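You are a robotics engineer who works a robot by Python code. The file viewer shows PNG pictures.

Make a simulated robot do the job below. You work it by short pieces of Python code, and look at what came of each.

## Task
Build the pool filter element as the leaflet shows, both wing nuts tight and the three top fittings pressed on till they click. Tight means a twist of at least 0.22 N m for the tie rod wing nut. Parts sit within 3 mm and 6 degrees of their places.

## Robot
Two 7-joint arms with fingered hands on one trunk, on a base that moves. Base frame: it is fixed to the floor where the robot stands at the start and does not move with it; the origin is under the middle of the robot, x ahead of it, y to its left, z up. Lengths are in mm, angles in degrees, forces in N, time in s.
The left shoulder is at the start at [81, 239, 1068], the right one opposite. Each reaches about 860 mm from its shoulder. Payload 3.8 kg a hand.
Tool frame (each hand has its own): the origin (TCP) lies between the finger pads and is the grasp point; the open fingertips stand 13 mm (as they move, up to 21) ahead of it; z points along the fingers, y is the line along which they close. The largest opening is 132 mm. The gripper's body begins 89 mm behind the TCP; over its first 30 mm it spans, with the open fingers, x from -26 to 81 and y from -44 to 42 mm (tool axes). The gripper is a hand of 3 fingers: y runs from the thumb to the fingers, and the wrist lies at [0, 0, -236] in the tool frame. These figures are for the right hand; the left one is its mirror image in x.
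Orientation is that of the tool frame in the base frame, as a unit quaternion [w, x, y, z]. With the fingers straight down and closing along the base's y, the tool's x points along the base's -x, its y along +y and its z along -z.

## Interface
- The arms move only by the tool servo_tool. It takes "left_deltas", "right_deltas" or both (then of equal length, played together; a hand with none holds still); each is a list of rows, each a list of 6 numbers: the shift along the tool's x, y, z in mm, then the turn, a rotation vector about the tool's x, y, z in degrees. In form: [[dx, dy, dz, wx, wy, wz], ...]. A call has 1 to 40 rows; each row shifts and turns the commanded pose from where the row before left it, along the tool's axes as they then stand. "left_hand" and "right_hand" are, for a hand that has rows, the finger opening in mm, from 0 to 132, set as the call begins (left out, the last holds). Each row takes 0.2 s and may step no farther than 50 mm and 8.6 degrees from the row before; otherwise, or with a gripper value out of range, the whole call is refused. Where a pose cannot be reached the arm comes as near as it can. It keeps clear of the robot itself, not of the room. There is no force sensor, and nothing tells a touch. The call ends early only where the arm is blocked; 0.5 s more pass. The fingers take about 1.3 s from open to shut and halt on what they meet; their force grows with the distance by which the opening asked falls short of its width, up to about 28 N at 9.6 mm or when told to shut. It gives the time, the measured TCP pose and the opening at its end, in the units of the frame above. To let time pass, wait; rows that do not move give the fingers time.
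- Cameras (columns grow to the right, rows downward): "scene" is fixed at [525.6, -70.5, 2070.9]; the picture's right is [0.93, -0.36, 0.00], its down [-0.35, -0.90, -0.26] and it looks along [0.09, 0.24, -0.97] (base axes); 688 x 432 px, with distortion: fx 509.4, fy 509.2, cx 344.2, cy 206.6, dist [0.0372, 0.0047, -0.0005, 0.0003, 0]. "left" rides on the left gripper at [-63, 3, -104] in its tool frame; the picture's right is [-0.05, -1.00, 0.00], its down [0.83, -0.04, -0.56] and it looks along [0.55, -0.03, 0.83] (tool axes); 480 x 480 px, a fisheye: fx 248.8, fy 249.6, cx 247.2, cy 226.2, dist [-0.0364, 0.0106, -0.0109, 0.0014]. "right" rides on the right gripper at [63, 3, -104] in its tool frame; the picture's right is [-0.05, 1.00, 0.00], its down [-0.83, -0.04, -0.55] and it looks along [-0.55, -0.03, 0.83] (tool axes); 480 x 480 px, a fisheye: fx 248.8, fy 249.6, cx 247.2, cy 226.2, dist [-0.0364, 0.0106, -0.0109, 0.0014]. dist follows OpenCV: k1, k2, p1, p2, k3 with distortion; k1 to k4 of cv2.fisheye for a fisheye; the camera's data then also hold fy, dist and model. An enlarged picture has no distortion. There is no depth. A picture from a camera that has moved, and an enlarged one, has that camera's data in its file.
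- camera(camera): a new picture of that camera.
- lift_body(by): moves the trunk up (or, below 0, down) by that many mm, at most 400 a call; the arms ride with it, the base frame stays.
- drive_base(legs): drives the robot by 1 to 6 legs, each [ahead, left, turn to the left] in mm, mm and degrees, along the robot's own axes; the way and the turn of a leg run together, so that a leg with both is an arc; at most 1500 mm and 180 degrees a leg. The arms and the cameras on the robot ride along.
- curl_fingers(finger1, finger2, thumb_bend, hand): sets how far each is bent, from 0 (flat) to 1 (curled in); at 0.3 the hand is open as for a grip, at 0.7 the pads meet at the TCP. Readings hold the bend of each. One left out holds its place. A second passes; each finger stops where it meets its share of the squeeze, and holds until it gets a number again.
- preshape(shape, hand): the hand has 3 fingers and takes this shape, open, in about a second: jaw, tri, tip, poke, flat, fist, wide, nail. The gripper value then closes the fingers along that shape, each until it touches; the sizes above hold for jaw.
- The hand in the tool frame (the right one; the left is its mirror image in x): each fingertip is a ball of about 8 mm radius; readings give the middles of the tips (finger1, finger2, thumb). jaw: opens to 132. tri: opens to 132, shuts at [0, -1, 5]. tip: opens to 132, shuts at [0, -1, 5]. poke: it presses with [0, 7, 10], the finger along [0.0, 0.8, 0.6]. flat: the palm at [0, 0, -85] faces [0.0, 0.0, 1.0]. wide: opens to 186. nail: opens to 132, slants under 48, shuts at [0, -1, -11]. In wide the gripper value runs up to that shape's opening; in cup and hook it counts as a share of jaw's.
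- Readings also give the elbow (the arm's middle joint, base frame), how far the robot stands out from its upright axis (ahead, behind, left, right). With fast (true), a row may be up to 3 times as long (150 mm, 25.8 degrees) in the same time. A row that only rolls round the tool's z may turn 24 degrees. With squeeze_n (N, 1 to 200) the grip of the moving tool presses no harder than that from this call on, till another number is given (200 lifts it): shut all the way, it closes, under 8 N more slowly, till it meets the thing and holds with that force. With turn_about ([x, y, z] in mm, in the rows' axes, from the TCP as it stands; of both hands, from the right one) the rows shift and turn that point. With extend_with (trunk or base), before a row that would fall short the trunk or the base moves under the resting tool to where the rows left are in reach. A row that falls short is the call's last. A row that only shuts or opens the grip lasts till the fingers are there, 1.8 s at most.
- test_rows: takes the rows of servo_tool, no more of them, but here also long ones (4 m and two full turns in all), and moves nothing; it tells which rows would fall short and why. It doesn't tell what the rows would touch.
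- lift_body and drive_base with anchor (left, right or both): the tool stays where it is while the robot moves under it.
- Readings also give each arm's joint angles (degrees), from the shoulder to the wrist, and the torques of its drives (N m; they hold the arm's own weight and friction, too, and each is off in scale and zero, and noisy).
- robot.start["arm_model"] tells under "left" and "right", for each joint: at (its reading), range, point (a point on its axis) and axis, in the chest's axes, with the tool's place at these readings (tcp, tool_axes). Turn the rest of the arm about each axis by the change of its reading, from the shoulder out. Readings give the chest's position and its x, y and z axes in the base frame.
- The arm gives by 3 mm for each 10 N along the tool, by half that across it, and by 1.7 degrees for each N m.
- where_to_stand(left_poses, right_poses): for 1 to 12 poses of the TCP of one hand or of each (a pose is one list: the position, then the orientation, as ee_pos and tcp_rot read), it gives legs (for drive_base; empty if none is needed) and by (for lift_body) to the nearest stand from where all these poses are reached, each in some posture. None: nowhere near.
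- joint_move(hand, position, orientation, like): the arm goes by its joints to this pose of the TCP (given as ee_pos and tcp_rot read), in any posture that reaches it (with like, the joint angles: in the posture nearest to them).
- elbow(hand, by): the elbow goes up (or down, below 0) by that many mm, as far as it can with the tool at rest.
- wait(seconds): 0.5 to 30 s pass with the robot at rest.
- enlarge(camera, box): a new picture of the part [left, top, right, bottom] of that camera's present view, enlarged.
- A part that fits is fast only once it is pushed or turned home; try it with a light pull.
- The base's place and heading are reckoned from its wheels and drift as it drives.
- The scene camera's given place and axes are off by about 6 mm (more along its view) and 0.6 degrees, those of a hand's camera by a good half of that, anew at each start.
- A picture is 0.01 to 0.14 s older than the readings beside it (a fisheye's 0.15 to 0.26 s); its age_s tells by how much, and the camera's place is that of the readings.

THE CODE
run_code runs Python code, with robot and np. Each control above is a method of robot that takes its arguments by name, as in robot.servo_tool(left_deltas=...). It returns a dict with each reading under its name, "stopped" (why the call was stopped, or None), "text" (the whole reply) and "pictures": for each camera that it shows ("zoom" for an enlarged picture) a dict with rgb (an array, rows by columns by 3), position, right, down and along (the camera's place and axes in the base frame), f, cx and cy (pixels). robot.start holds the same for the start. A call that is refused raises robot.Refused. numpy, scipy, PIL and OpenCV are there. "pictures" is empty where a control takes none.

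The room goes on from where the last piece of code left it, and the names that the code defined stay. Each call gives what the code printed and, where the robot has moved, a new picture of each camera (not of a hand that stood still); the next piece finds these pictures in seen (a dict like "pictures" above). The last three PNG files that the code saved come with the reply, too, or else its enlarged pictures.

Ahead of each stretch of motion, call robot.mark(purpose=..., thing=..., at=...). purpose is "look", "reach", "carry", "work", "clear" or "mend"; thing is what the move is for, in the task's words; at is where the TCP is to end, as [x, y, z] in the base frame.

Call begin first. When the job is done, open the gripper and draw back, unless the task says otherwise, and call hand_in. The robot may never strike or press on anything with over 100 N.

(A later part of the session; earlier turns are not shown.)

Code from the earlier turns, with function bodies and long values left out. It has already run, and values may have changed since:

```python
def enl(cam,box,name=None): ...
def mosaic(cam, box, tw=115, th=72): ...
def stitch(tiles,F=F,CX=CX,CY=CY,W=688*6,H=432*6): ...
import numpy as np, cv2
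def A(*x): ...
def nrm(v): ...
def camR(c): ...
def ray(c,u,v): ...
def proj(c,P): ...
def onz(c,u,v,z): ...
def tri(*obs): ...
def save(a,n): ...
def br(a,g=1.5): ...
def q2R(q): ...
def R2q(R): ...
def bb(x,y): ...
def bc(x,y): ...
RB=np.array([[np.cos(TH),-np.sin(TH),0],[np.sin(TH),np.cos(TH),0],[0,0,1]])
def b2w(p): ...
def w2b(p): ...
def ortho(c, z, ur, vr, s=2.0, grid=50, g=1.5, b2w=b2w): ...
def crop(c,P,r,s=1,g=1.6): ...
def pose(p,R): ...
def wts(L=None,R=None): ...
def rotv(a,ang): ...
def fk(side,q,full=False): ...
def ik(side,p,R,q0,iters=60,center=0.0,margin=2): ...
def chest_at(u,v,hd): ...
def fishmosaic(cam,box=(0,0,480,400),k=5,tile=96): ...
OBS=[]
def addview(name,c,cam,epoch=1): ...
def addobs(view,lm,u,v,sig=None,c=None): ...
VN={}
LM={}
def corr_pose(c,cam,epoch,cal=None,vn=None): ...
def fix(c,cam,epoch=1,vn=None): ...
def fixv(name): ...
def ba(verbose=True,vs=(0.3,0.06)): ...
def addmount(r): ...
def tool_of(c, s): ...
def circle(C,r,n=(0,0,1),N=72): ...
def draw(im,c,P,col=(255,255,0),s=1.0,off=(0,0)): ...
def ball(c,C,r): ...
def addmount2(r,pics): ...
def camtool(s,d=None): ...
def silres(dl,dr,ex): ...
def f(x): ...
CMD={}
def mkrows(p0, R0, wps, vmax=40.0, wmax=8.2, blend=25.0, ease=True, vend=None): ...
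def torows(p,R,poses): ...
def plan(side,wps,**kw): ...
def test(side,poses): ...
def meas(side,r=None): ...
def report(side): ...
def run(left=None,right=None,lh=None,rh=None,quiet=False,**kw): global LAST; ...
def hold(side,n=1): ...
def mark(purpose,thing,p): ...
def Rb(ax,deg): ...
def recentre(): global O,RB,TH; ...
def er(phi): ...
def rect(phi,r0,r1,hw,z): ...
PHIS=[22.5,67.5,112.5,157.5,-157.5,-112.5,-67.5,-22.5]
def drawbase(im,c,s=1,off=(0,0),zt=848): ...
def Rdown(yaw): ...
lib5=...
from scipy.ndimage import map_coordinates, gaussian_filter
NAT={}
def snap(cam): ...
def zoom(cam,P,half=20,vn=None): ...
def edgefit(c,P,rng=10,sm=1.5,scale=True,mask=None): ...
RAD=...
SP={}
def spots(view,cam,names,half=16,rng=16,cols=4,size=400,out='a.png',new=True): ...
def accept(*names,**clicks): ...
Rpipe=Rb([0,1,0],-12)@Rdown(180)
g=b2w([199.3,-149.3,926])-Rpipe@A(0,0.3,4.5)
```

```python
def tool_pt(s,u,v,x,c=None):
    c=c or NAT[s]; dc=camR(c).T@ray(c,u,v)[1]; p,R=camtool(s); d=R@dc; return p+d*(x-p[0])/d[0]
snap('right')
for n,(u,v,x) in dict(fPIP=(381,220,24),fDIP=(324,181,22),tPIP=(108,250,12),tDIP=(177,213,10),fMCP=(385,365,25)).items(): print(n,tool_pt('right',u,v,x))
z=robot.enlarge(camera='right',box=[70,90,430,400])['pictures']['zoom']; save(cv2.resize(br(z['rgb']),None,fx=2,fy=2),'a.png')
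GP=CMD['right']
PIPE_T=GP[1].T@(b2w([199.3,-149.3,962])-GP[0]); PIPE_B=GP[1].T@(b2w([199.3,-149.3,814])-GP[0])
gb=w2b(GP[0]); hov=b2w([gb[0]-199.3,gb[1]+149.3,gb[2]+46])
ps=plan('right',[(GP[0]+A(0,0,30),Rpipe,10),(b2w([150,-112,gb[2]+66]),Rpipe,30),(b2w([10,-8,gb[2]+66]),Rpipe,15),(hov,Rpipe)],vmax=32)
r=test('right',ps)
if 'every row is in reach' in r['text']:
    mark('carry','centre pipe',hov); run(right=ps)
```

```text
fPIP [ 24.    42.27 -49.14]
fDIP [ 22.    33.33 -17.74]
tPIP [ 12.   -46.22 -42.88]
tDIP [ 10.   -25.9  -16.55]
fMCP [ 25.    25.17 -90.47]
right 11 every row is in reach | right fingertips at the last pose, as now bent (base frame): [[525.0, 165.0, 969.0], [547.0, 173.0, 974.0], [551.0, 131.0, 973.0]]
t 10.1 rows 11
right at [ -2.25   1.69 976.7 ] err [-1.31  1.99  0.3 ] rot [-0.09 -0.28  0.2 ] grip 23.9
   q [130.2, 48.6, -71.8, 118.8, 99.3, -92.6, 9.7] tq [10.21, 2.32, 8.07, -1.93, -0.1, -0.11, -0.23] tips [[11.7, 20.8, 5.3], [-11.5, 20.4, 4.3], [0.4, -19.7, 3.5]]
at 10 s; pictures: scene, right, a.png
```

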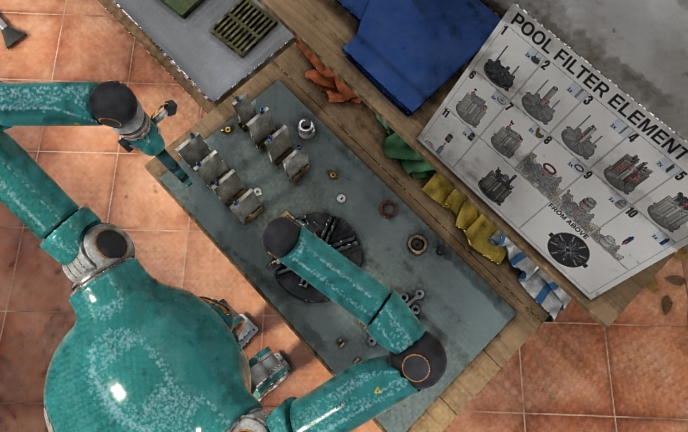

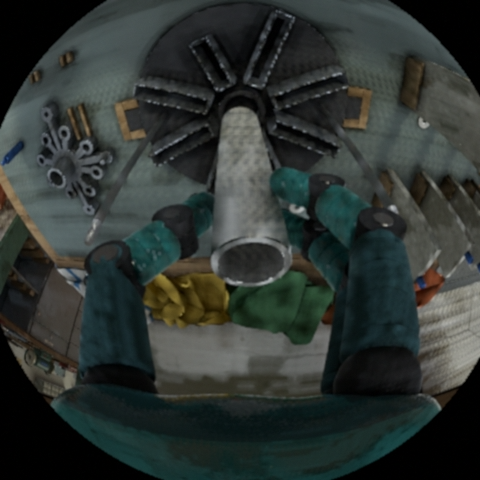

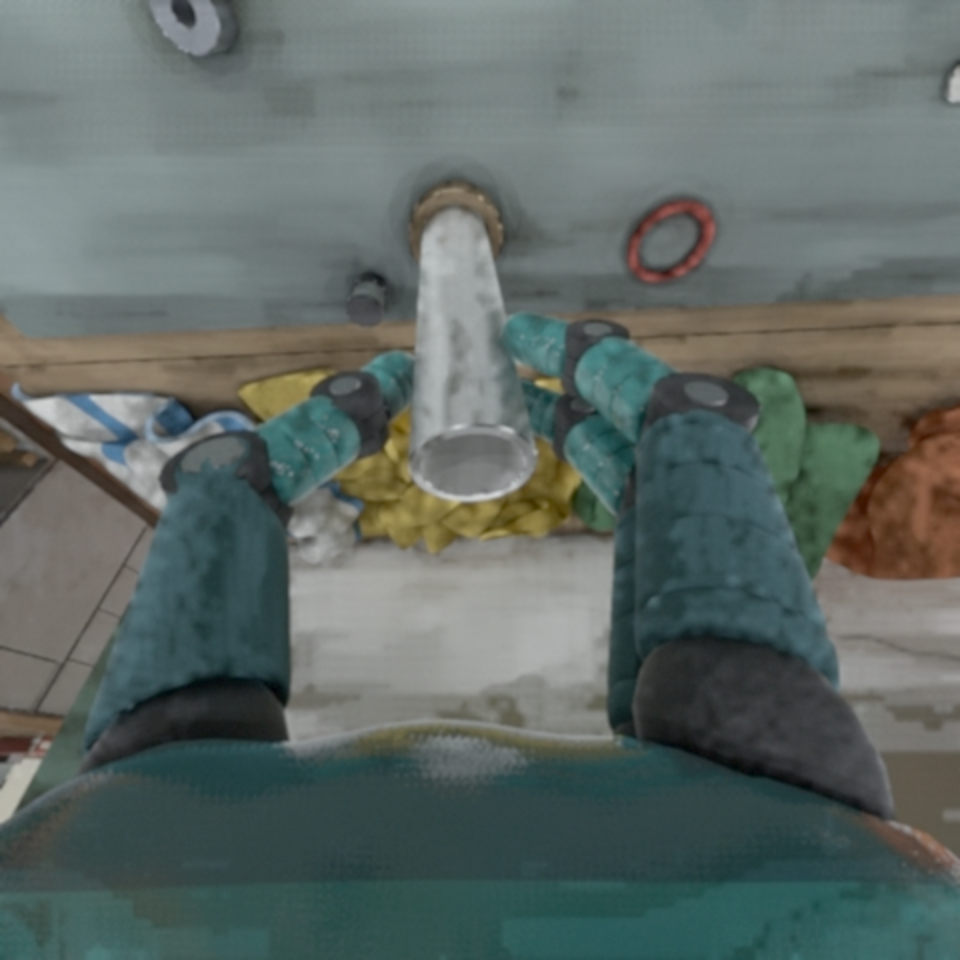

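```python
LM['rodL']; spots('R3','right',['rodR','jRN','jRF','jLN','jLF','neck','mholeN','mholeF'],cols=4,size=400)
z=zoom('right',b2w([0,0,850]),40); zc=fix(z,'right')
im=cv2.resize(br(z['rgb'],2),None,fx=2,fy=2,interpolation=cv2.INTER_CUBIC)
draw(im,zc,circle(LM['socket'],21.6),s=2); draw(im,zc,circle(LM['socket'],17),s=2)
for ph in PHIS: draw(im,zc,rect(ph,29.5,80.5 if ph==-157.5 else 102.5,8,853),s=2)
pt,Rt=tool_of(NAT['right'],'right'); print(w2b(pt))
Bm=pt+Rt@PIPE_B; Tp=pt+Rt@PIPE_T; print(w2b(Bm),w2b(Tp))
draw(im,zc,circle(Bm,16),(0,255,255),s=2); save(im,'b.png'); ZB=z
z=zoom('right',Tp,55); zc=fix(z,'right'); x,rp=edgefit(zc,circle(Tp,16),30); print(x,rp); ZTp=z
im=br(z['rgb']).copy(); draw(im,zc,circle(Tp,16),(0,255,255)); save(im,'c.png')
```

```text
rodR shift px [10.72  3.24] rad 2.07
neck shift px [ -2.25 -15.91] rad 15.98
mholeN shift px [ -4.1 -16.1] rad 10.87
mholeF shift px [  0.77 -14.36] rad 10.9
[ -2.62   1.31 976.09]
[ -1.1    1.57 859.69] [  -1.84    1.62 1007.69]
[29.82 -2.08  1.02] 133.85792456852383
at 10 s; pictures: a.png, b.png, c.png
```

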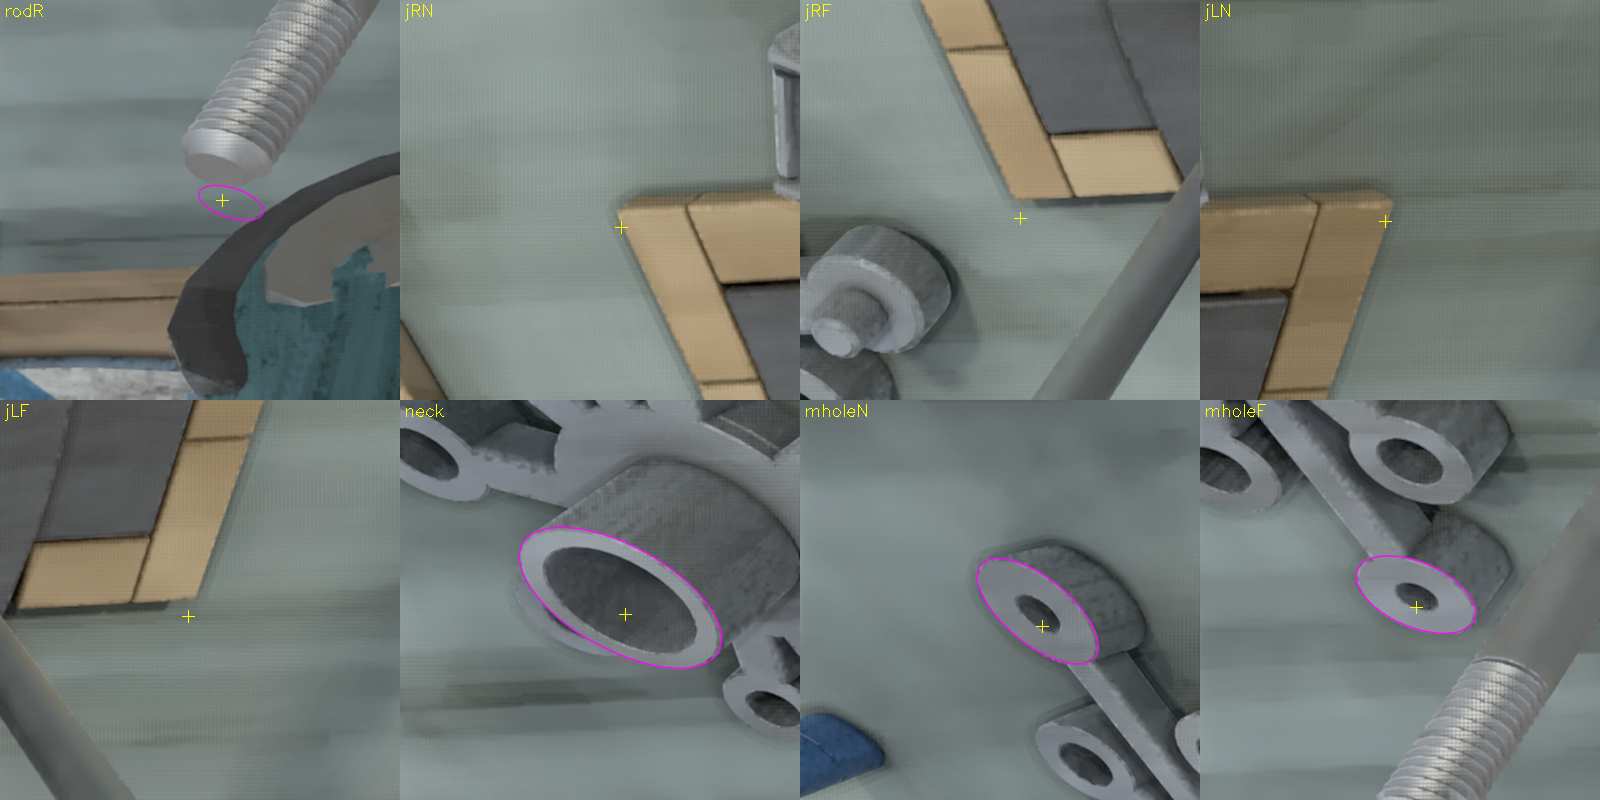

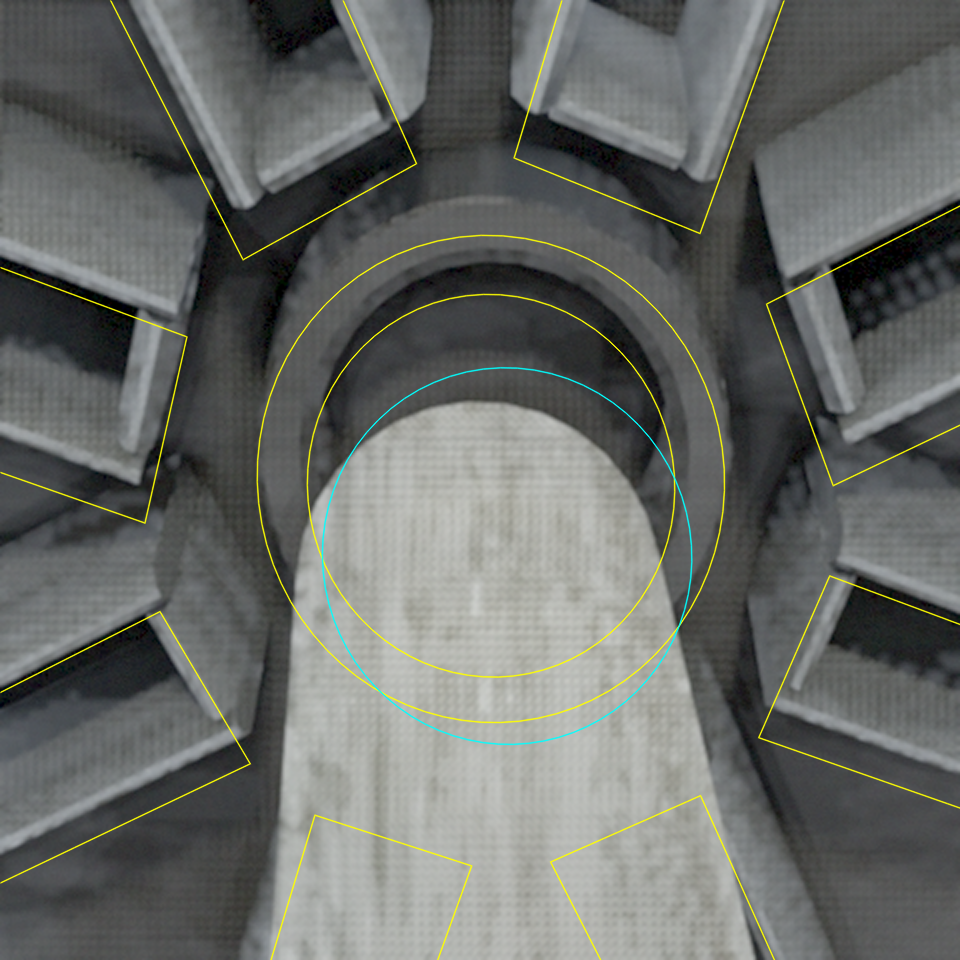

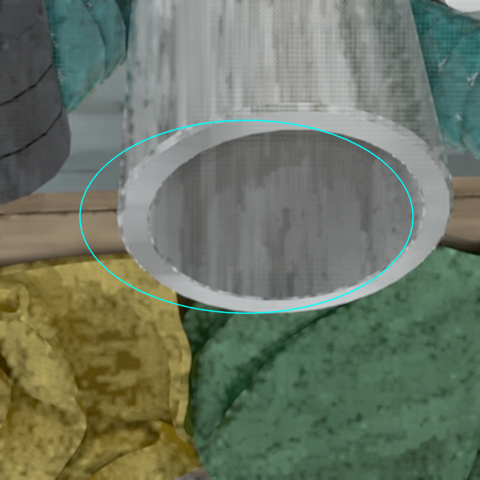

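```python
accept('neck','mholeN','mholeF',rodR=(218,168),jRN=(618,216),jRF=(1015,197),jLN=(1393,203),jLF=(197,598))
zc=fix(ZB,'right'); C=circle(LM['socket'],17.0); m=w2b(C)[:,0]<-2
x,rp=edgefit(zc,C,24,mask=m,scale=False); print(x)
addobs('R3','socket',*(proj(zc,LM['socket'])+x[:2]),c=ZB)
OBS[:]=[(v,k,dc,0.001 if v=='R3' else sg) for v,k,dc,sg in OBS]
ba(2); recentre(); print(VN)
```

```text
[  1.88 -15.56   0.43]
cost 36.49653398655526 94
scene [ 0.23 -0.93 12.34  0.12 -0.   -0.22] +- [2.55 2.48 2.28 0.12 0.12 0.13]
left [-1.15 -0.57 -1.39  0.2   0.13  0.08] +- [0.66 0.84 1.33 0.15 0.15 0.11]
right [ 2.85  1.75  3.8  -0.27 -0.07 -0.1 ] +- [0.56 0.81 1.28 0.1  0.1  0.1 ]
drift [ 2.41  0.32 -0.61] [0.82 0.87 0.09]
  out R0 jRN [-0.16 -2.91]
rodR [ -0.12 -79.93 993.59] [0.77 0.62 1.57]
washer1 [  2.73 226.95 814.47] [0.68 0.83 1.75]
nut1 [ 57.66 404.7  822.92] [0.83 1.19 1.88]
nut2 [171.73 125.5  822.93] [0.8  1.05 1.86]
blue [ -14.79 -333.33  862.19] [1.37 1.14 2.04]
neck [  36.12 -236.66  855.03] [1.03 0.79 1.74]
mvent [  36.33 -166.8   838.36] [1.2  0.84 2.12]
jRN [ -23.54 -138.14  818.29] [0.91 0.78 1.74]
jRF [  23.37 -137.99  818.32] [0.98 0.77 1.76]
jLN [-24.08 138.26 818.29] [0.64 0.78 1.75]
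jLF [ 23.17 138.74 818.29] [0.65 0.8  1.75]
A4 [-62.4  192.24 963.36] [0.54 0.7  1.58]
A3 [-62.32 256.17 963.23] [0.55 0.7  1.59]
A2 [-62.03 320.23 963.39] [0.61 0.74 1.6 ]
A1 [-28.7  384.04 963.44] [0.68 0.85 1.6 ]
B1 [107.21 383.87 963.31] [0.89 1.39 1.61]
B2 [130.76 320.48 963.35] [0.83 1.27 1.6 ]
B4 [130.97 192.19 963.35] [0.9  1.09 1.6 ]
matNL [-153.29  425.85  813.27] [1.15 1.25 2.51]
cap [ 231.91 -200.79  834.34] [1.61 0.83 2.3 ]
pipe [ 199.45 -149.32  960.72] [1.06 0.73 1.61]
oring [211.93 -36.22 815.7 ] [0.96 0.81 1.79]
washer2 [145.85  67.18 814.49] [0.78 0.79 1.74]
mholeF [ 115.85 -237.25  827.28] [1.09 0.8  1.75]
rodL [ -0.1   79.93 993.61] [0.56 0.66 1.58]
socket [ -0.23  -0.   839.27] [0.67 0.62 1.82]
mholeN [ -43.62 -236.1   827.24] [0.99 0.84 1.76]
[544.12 149.84   0.  ] 22.232783051163462
{'R0': array([ 0.48,  0.16, -0.14,  0.01,  0.05,  0.03]), 'L0': array([ 0.49, -0.14,  0.38, -0.  , -0.  ,  0.01]), 'R1': array([-0.03, -0.22, -1.1 , -0.02, -0.01,  0.  ]), 'L1': array([-0.38,  0.17, -0.09,  0.01,  0.01, -0.  ]), 'R2': array([-0.15, -0.93,  0.58,  0.04, -0.02, -0.02]), 'R3': array([-0.17,  1.38,  0.35, -0.04, -0.01, -0.02])}
at 10 s; pictures: none, as the robot has not moved
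```

```python
def fitcirc(c,P,r,rng=30,mask=None,n=(0,0,1),iters=2,scale=False,sm=1.5):
    P=A(P).copy()
    for i in range(iters):
        C=circle(P,r,n); m=None if mask is None else mask(w2b(C)-w2b(P))
        x,rp=edgefit(c,C,rng if i==0 else 4,mask=m,scale=scale,sm=sm)
        P=onz(c,*(proj(c,P)+x[:2]),P[2])
    return P,r*(1+x[2]/rp)
zt=fix(ZTp,'right',vn=VN['R3']); zb=fix(ZB,'right',vn=VN['R3'])
pt,Rt=tool_of(NAT['right'],'right')
for dz in (-1,0,1):
    T,r_=fitcirc(zt,b2w([0,4,960.7+45.5+dz]),16,scale=True); print(w2b(T),r_)
Bm,r_=fitcirc(zb,b2w([2,0,812.5+45.5]),16,mask=lambda d:d[:,0]<-3); print(w2b(Bm))
im=cv2.resize(br(zb['rgb'],2),None,fx=2,fy=2,interpolation=cv2.INTER_CUBIC)
draw(im,zb,circle(LM['socket'],21.6),s=2); draw(im,zb,circle(LM['socket'],17),s=2)
for ph in PHIS: draw(im,zb,rect(ph,29.5,80.5 if ph==-157.5 else 102.5,8,851.5),s=2)
draw(im,zb,circle(Bm,16),(0,255,255),s=2); save(im,'b.png')
```

```text
[   4.05    4.31 1005.2 ] 15.827719583370689
[   2.66    4.39 1006.2 ] 15.651569241829383
[   0.46    4.57 1007.2 ] 15.957868658274556
[  3.95  -1.4  858.  ]
at 10 s; pictures: b.png
```

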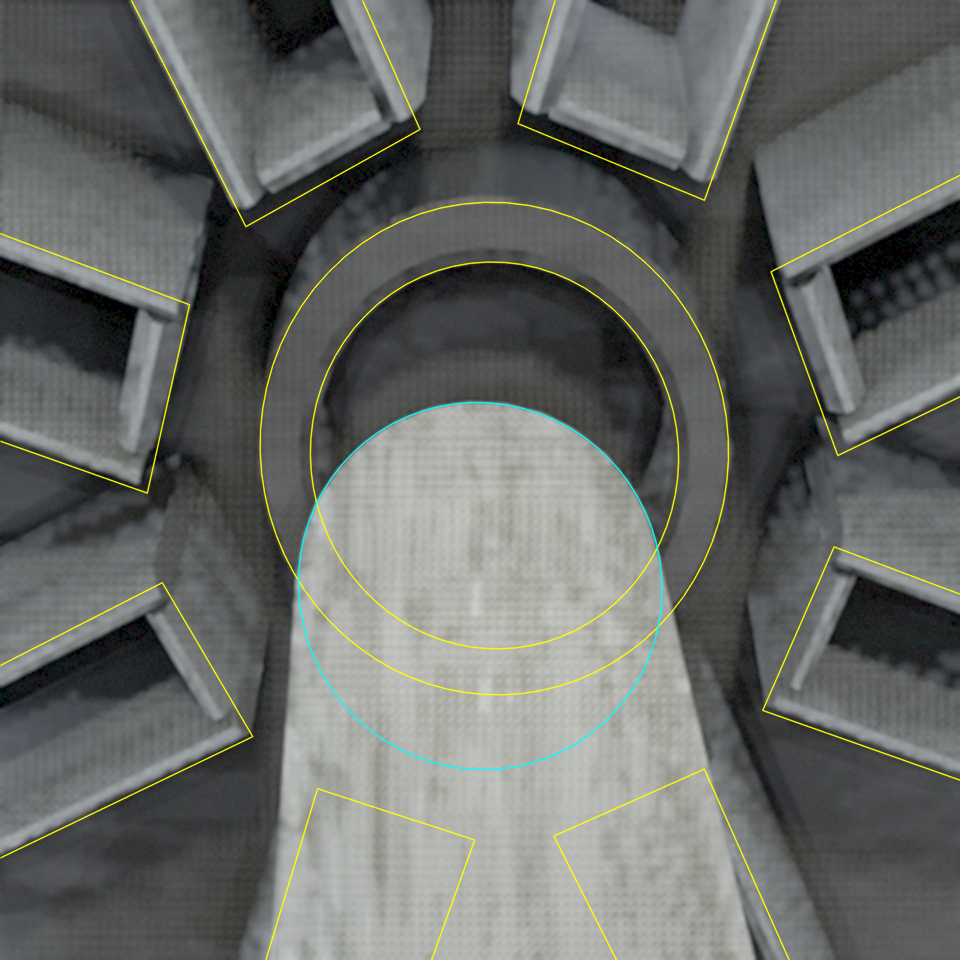

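```python
from scipy.optimize import minimize
def gradimg(c,sm=1.5):
    img=np.stack([gaussian_filter(c['rgb'][...,k].astype(float),sm) for k in range(3)],-1)
    return np.gradient(img,axis=1),np.gradient(img,axis=0)
def curvescore(c,G,P):
    uv=proj(c,P); t=np.gradient(uv,axis=0); t/=np.linalg.norm(t,axis=1)[:,None]+1e-9; n=np.stack([t[:,1],-t[:,0]],1); co=[uv[:,1],uv[:,0]]
    g=np.stack([map_coordinates(G[0][...,k],co,order=1)*n[:,0]+map_coordinates(G[1][...,k],co,order=1)*n[:,1] for k in range(3)],1)
    return np.sqrt(np.linalg.norm(g,axis=1)+0.3).mean()
def cyl_sides(c,P0,P1,r,N=30):
    a=nrm(P1-P0); d=c['position']-P0; d=d-a*(d@a); L=np.linalg.norm(d); e=d/L; s=np.cross(a,e)
    k=r/L; return [np.linspace(P0,P1,N)+r*(k*e+sg*np.sqrt(1-k*k)*s) for sg in (1,-1)]
z1=fix(robot.enlarge(camera='right',box=[200,215,300,300])['pictures']['zoom'],'right',vn=VN['R3'])
z2=fix(robot.enlarge(camera='right',box=[170,95,320,245])['pictures']['zoom'],'right',vn=VN['R3'])
save(np.hstack([cv2.resize(br(z['rgb']),None,fx=2,fy=2,interpolation=cv2.INTER_CUBIC) for z in (z1,z2)]),'a.png')
```

```text
at 10 s; pictures: a.png
```

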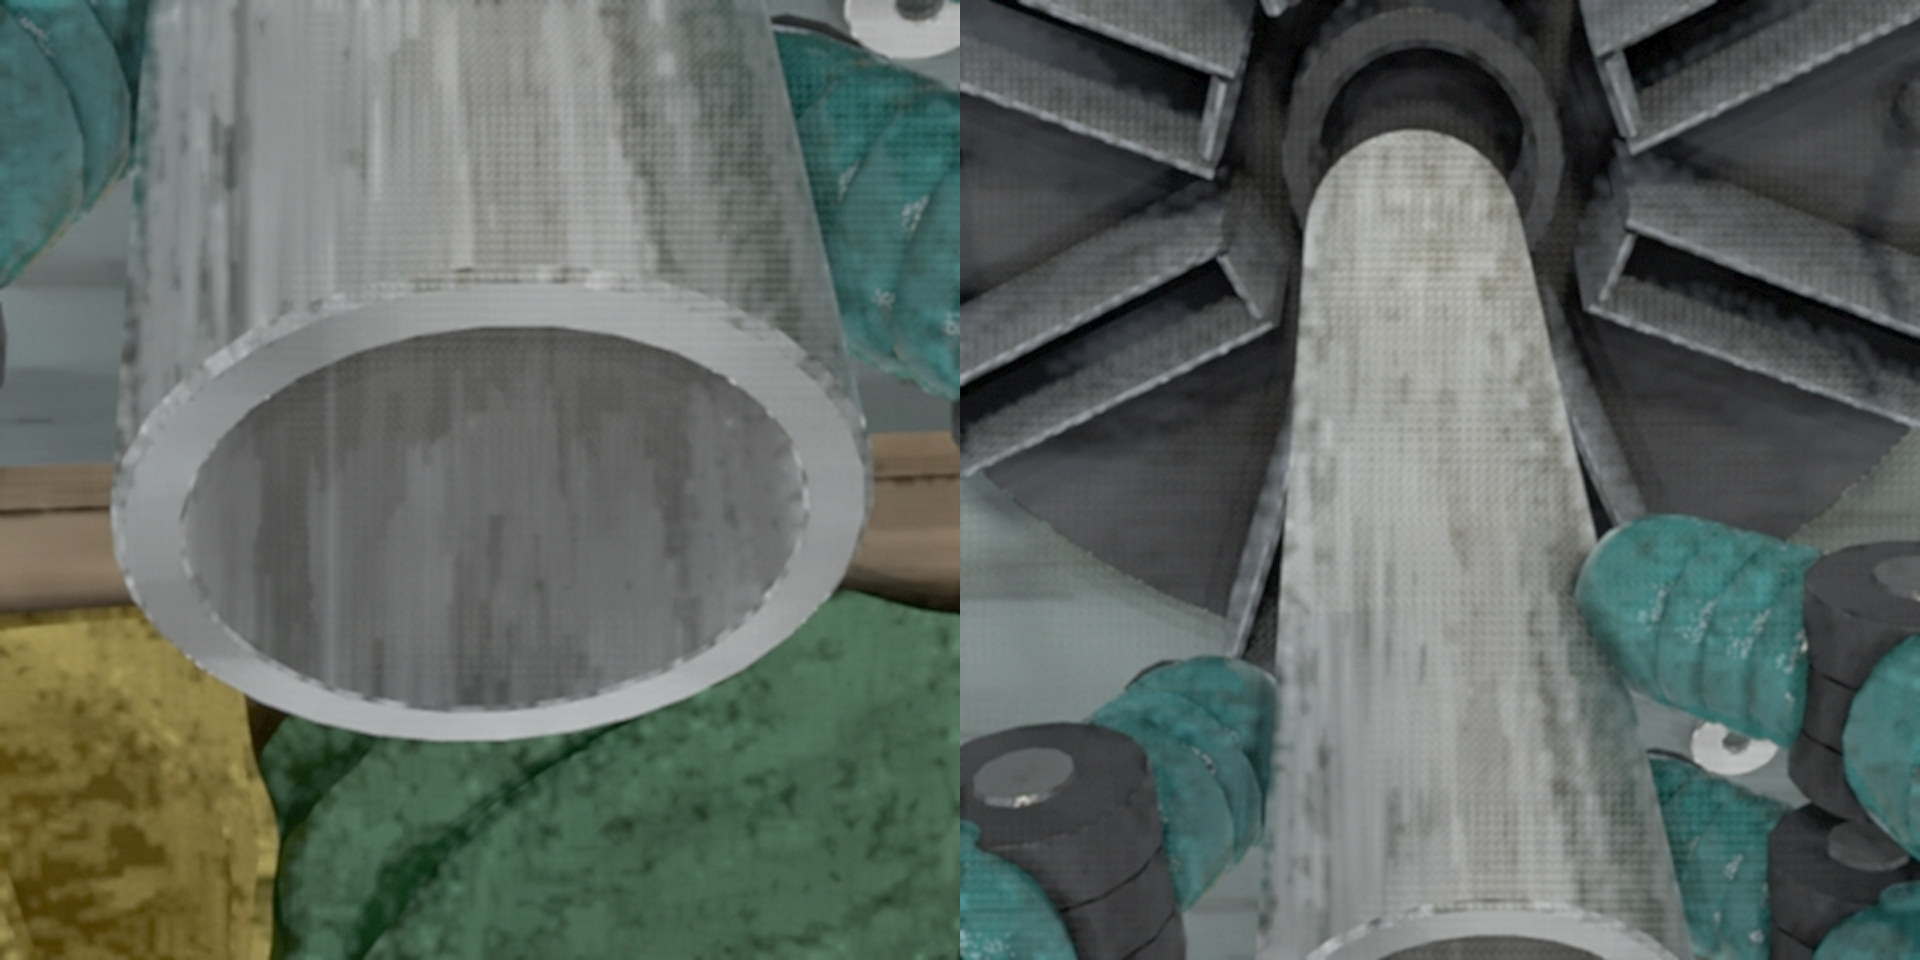

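```python
G1=gradimg(z1,2); G2=gradimg(z2,1.5); Gb=gradimg(zb,1.5)
def pm(x):
    T=b2w(x[:3]); Bm=b2w([x[3],x[4],x[2]-147.9]); a=nrm(T-Bm)
    cb=circle(Bm,16,a); m=w2b(cb)[:,0]<x[3]-3; cb=cb[np.argsort(w2b(cb)[:,1]+1e4*(~m))[:m.sum()]]
    return T,Bm,a,[(z1,G1,circle(T,x[5],a))]+[(z1,G1,s) for s in cyl_sides(z1,T-a*1,T-a*25,16)]+[(z2,G2,s) for s in cyl_sides(z2,T-a*50,T-a*140,16)]+[(zb,Gb,cb)]
def sc(x): return -sum(curvescore(c,G,P)*(2 if i in(0,5) else 1) for i,(c,G,P) in enumerate(pm(x)[3]))
best=None
for dz in (-1,0,1,2,3):
    T0=w2b(onz(z1,247,258,1006+dz)); x0=A(*T0,3.9,-1.4,13)
    r=minimize(sc,x0,method='Nelder-Mead',options=dict(initial_simplex=x0+np.vstack([np.zeros(6),np.eye(6)*0.3]),maxiter=800)); print(r.x,r.fun)
    if best is None or r.fun<best.fun: best=r
T,Bm,a,cs=pm(best.x); ims={}
for c,G,P in cs:
    im=ims.setdefault(id(c),br(c['rgb']).copy()); draw(im,c,P)
save(np.hstack(list(ims.values())),'a.png')
pt,Rt=tool_of(NAT['right'],'right'); print(w2b(pt),w2b(CMD['right'][0]),Rt.T@(T-pt),Rt.T@(Bm-pt))
```

```text
[  -1.8     5.29 1008.25    3.39   -1.4    13.02] -35.5389666686565
[  -1.85    5.3  1008.26    3.39   -1.43   13.01] -35.52271479713523
[  -1.81    5.29 1008.25    3.39   -1.4    13.02] -35.53900910182379
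[  -1.8     5.29 1008.25    3.39   -1.4    13.02] -35.539010709042316
[  -1.8     5.29 1008.25    3.39   -1.4    13.02] -35.53900907638546
[ -2.51   1.31 976.09] [ -0.83  -0.3  976.4 ] [ -7.54   3.97 -31.28] [ 18.87  -2.68 114.34]
at 10 s; pictures: a.png
```

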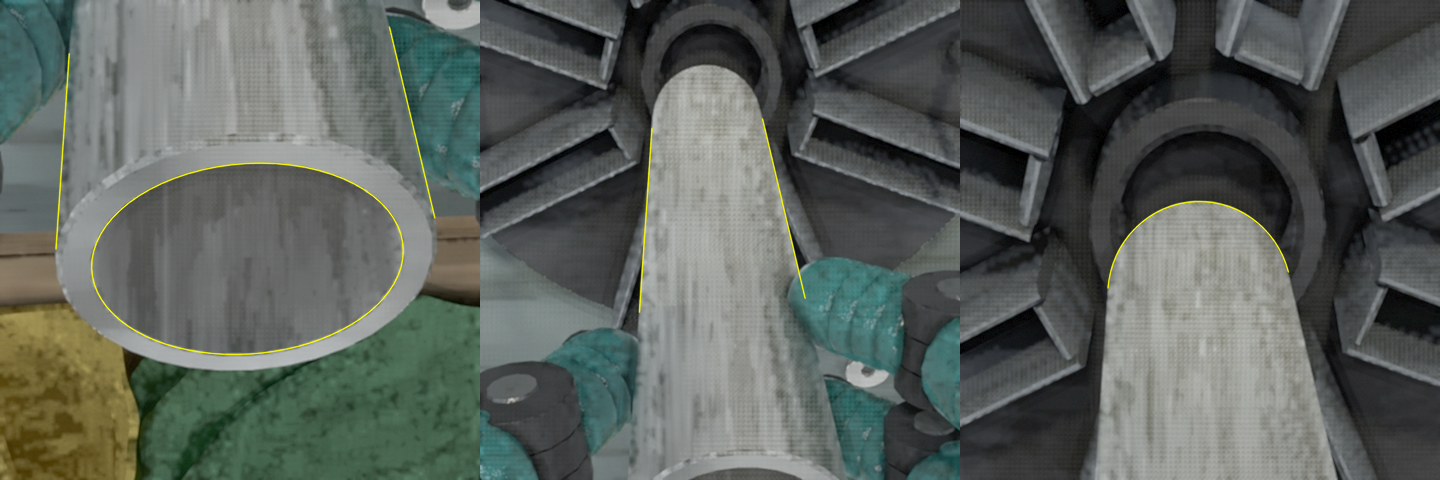

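```python
def align(a,b):
    a=nrm(a); b=nrm(b); v=np.cross(a,b); s=np.linalg.norm(v)
    return np.eye(3) if s<1e-9 else rotv(v/s,np.arctan2(s,a@b))
def moved(side,Pnow,Pgoal,dR=np.eye(3)):
    p,R=CMD[side]; return Pgoal+dR@(p-Pnow),dR@R
g=moved('right',Bm,b2w([0,0,843.5]),align(a,[0,0,1]))
mark('carry','centre pipe',g[0]-A(0,0,23))
run(right=plan('right',[g],vmax=9))
snap('right'); z=zoom('right',b2w([0,0,842]),40); zc=fix(z,'right',vn=VN['R3'])
S_,_=fitcirc(zc,LM['socket'],21.6,16,mask=lambda d:d[:,0]<-4); B_,_=fitcirc(zc,b2w([0,0,843.5]),16,16,mask=lambda d:d[:,0]<-3); print(w2b(S_),w2b(B_))
im=cv2.resize(br(zc['rgb'],2),None,fx=2,fy=2,interpolation=cv2.INTER_CUBIC); draw(im,zc,circle(S_,21.6),s=2); draw(im,zc,circle(B_,16),(0,255,255),s=2); save(im,'a.png')
```

```text
t 11.0 rows 2
right at [ -0.23  -1.57 959.5 ] err [-0.09  2.57 -0.06] rot [0.13 0.08 0.34] grip 24.0
   q [126.7, 50.8, -71.4, 120.1, 98.6, -89.7, 8.4] tq [10.47, 2.12, 7.78, -1.88, -0.17, -0.1, -0.27] tips [[11.7, 20.8, 5.3], [-11.5, 20.4, 4.3], [0.4, -19.7, 3.5]]
[ -0.75  -0.9  839.27] [ -0.18  -0.8  843.5 ]
at 11 s; pictures: scene, right, a.png
```

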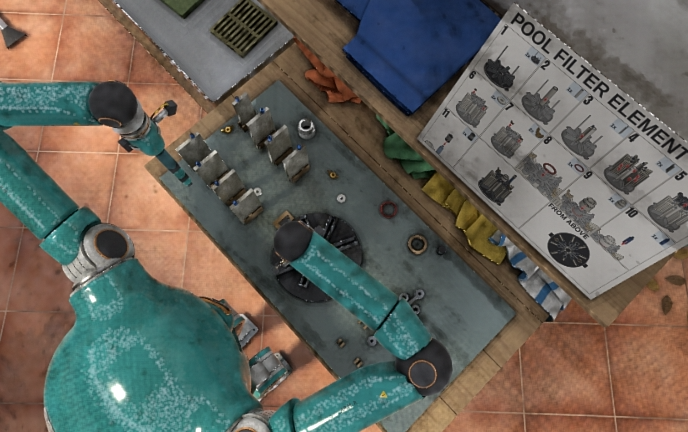

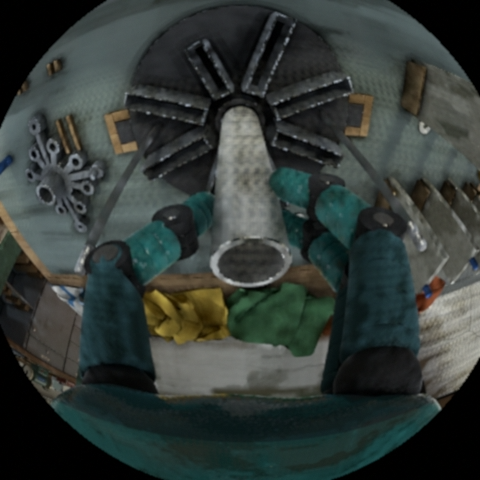

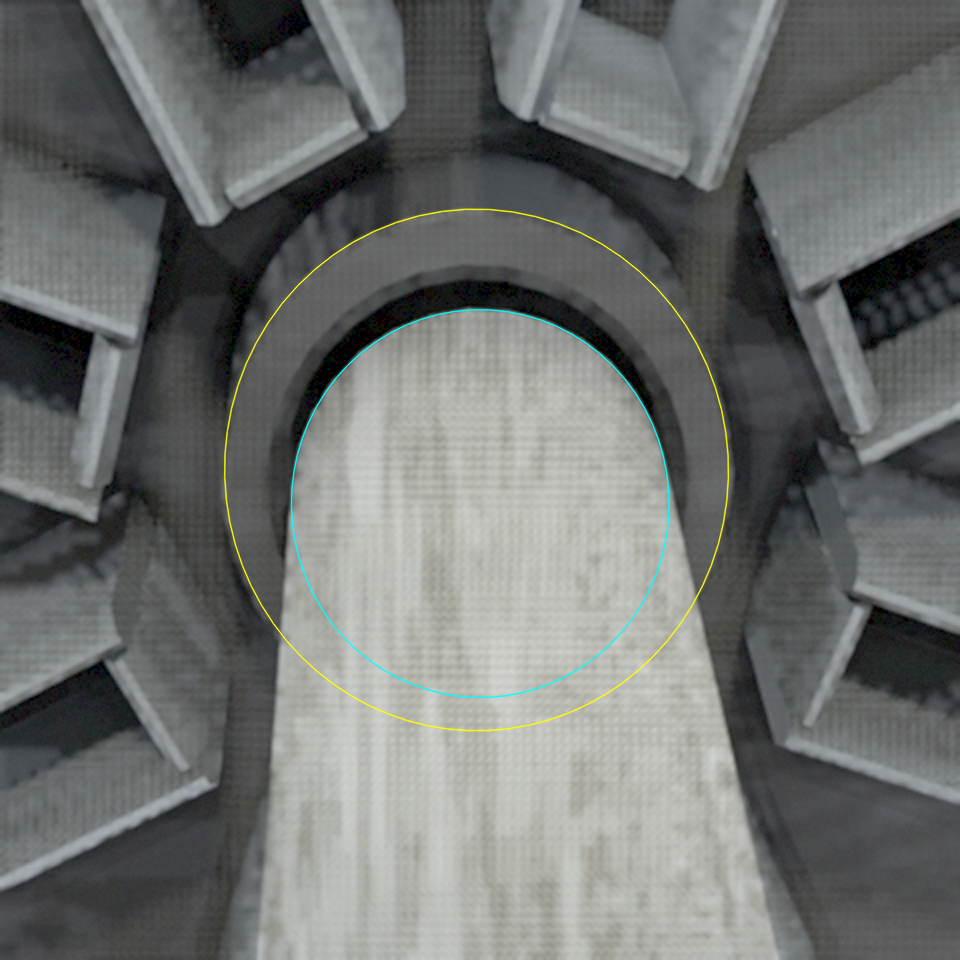

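```python
p,R=CMD['right']; g=(p+RB@A(-0.4,-0.1,-24),R)
mark('carry','centre pipe',g[0])
run(right=plan('right',[g],vmax=7))
snap('right'); print(w2b(tool_of(NAT['right'],'right')[0]),w2b(CMD['right'][0]))
z=zoom('right',b2w([0,0,842]),40); save(br(z['rgb'],2),'a.png')
```

```text
t 12.5 rows 5
right at [ -0.67  -3.44 939.3 ] err [-0.13  0.8   3.74] rot [0.25 0.06 0.23] grip 23.9
   q [125.5, 50.5, -73.6, 121.4, 96.1, -87.5, 9.4] tq [8.85, 1.43, 5.45, -1.59, -0.17, -0.05, -0.27] tips [[11.7, 20.8, 5.3], [-11.7, 19.6, 4.4], [0.8, -19.0, 4.3]]
[ -0.66  -4.19 939.79] [ -0.54  -4.24 935.56]
at 12 s; pictures: scene, right, a.png
```

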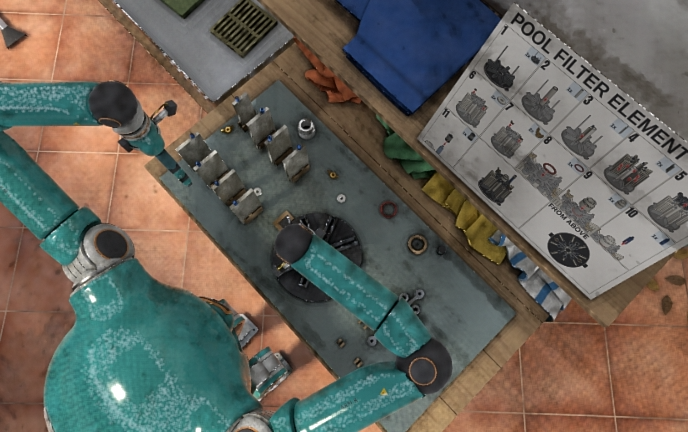

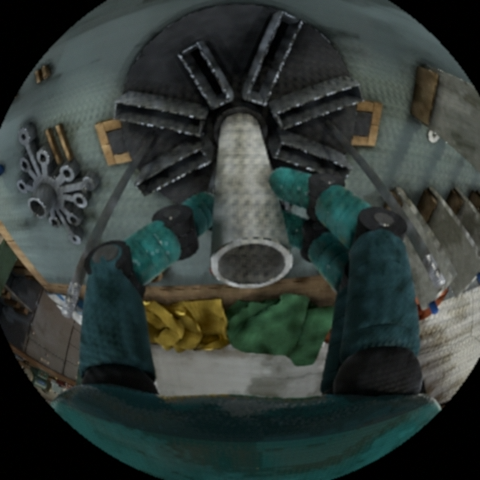

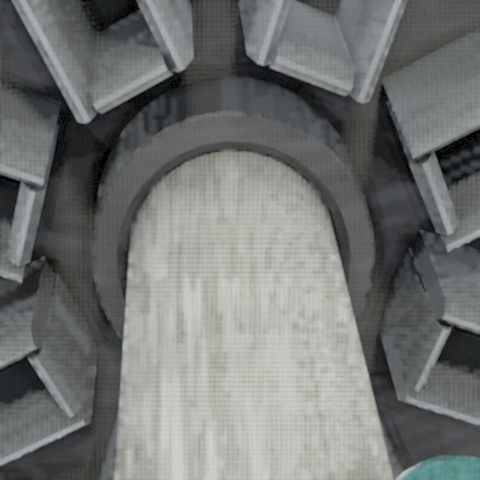

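```python
ims=[]
for v,P in (('R1',[0,80,822]),('R1',[0,-80,822]),('R0',[0,0,826]),('R0',[-100,-45,818])):
    c=fixv(v); u,vv=proj(c,b2w(P)); r_=60 if v=='R1' else 80; x0=int(u-r_); y0=int(vv-r_); s=480/(2*r_)
    im=cv2.resize(br(c['rgb'][y0:y0+2*r_,x0:x0+2*r_],2.2),None,fx=s,fy=s,interpolation=cv2.INTER_CUBIC)
    for zz,col in ((812.5,(255,0,0)),(818,(0,255,0)),(824,(0,255,255))):
        if v=='R1': draw(im,c,circle(b2w([P[0],P[1],zz]),3),col,s,(x0,y0))
        elif P[0]==0: draw(im,c,circle(b2w([0,0,zz]),16.5)[::1],col,s,(x0,y0))
        else: draw(im,c,circle(b2w([0,0,zz]),109,N=200),col,s,(x0,y0))
    ims.append(im)
save(np.hstack(ims),'a.png')
```

```text
at 12 s; pictures: a.png
```

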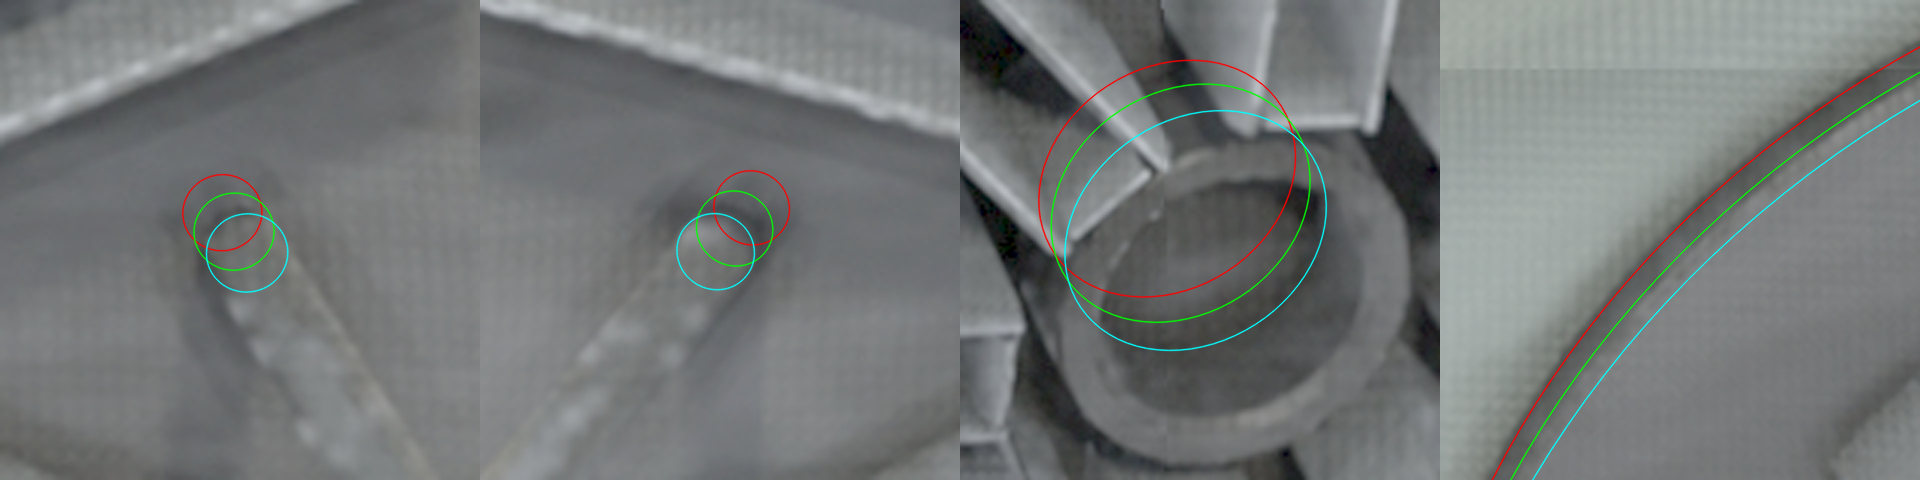

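```python
p,R=CMD['right']; park=(b2w([20,-235,985]),Rb([1,0,0],15)@Rdown(-90))
print(RB.T@park[1])
mark('clear','centre pipe',park[0])
run(right=[(p+A(0,0,3),R)]*2,rh=52)
p,R=CMD['right']
ps=plan('right',[(b2w([-8,-4,1030]),R,30),(b2w([10,-130,1035]),Rb([1,0,0],6)@Rdown(-130),50),park])
r=test('right',ps)
if 'every row is in reach' in r['text']: run(right=ps,rh=70)
```

```text
[[ 0.   -1.   -0.  ]
 [-0.97 -0.    0.26]
 [-0.26 -0.   -0.97]]
t 13.4 rows 2
right at [ -0.71  -3.53 939.  ] err [-0.17  0.71  0.44] rot [-0.06  0.25  0.19] grip 42.1
   q [125.5, 50.4, -73.7, 121.3, 96.2, -87.6, 9.5] tq [10.31, 1.37, 7.37, -1.47, -0.18, -0.06, -0.2] tips [[11.8, 30.1, 5.6], [-12.3, 29.4, 4.3], [0.5, -30.6, 4.2]]
right 15 every row is in reach | right fingertips at the last pose, as now bent (base frame): [[624.0, -82.0, 978.0], [616.0, -60.0, 984.0], [682.0, -46.0, 982.0]]
t 17.0 rows 15
right at [  19.66 -233.32  985.5 ] err [-0.34  1.68  0.5 ] rot [-0.08  0.07 -0.18] grip 68.9
   q [96.4, 93.1, -46.3, 116.8, 117.1, -90.6, -127.2] tq [7.27, 4.06, 7.88, -1.59, 0.27, 0.03, -0.3] tips [[12.0, 41.7, 4.9], [-11.6, 43.1, 4.9], [0.6, -43.3, 3.2]]
at 17 s; pictures: scene, right
```

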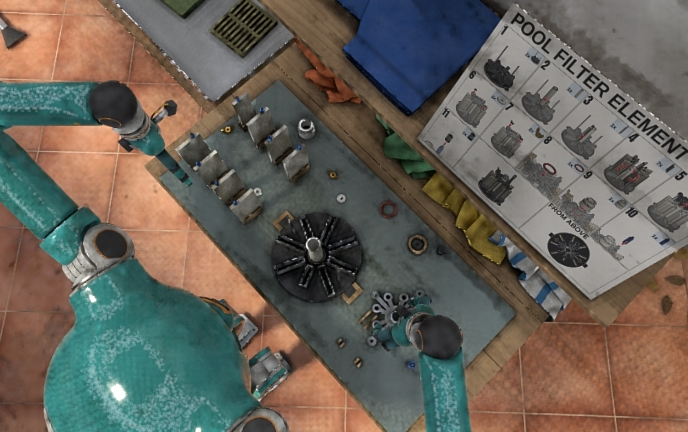

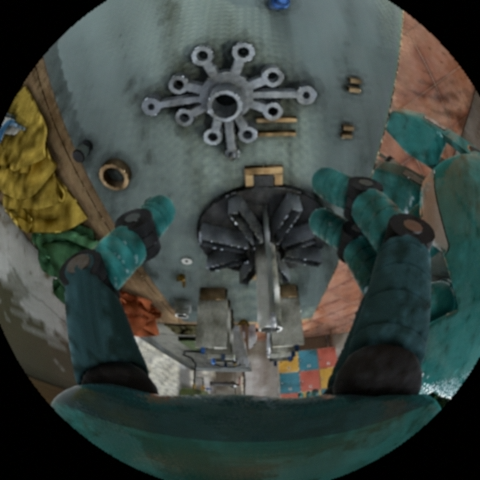

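```python
LM['pipe2']=b2w([0,0,971.5]); RAD['pipe2']=15.7; RAD.update(neck=15.9,mholeN=10.9,mholeF=10.9,mvent=2.9)
spots('R4','right',['neck','mholeN','mholeF','mvent','jRN','jRF','rodR','pipe2','washer2','cap','nut2','rodL'],cols=4,size=400,rng=30)
```

```text
neck shift px [ 17.84 -10.57] rad 15.92
mholeN shift px [ 17.36 -13.01] rad 10.93
mholeF shift px [15.32 -7.48] rad 10.92
mvent shift px [15.4  -6.35] rad 2.93
rodR shift px [-17.51 -16.42] rad 1.78
pipe2 shift px [17.22 -6.69] rad 15.72
washer2 shift px [ 7.08 -3.54] rad 10.97
cap shift px [16.54 10.14] rad 9.92
nut2 shift px [-6.53 -1.8 ] rad 6.87
rodL shift px [13.97  0.2 ] rad 2.05
at 17 s; pictures: a.png
```

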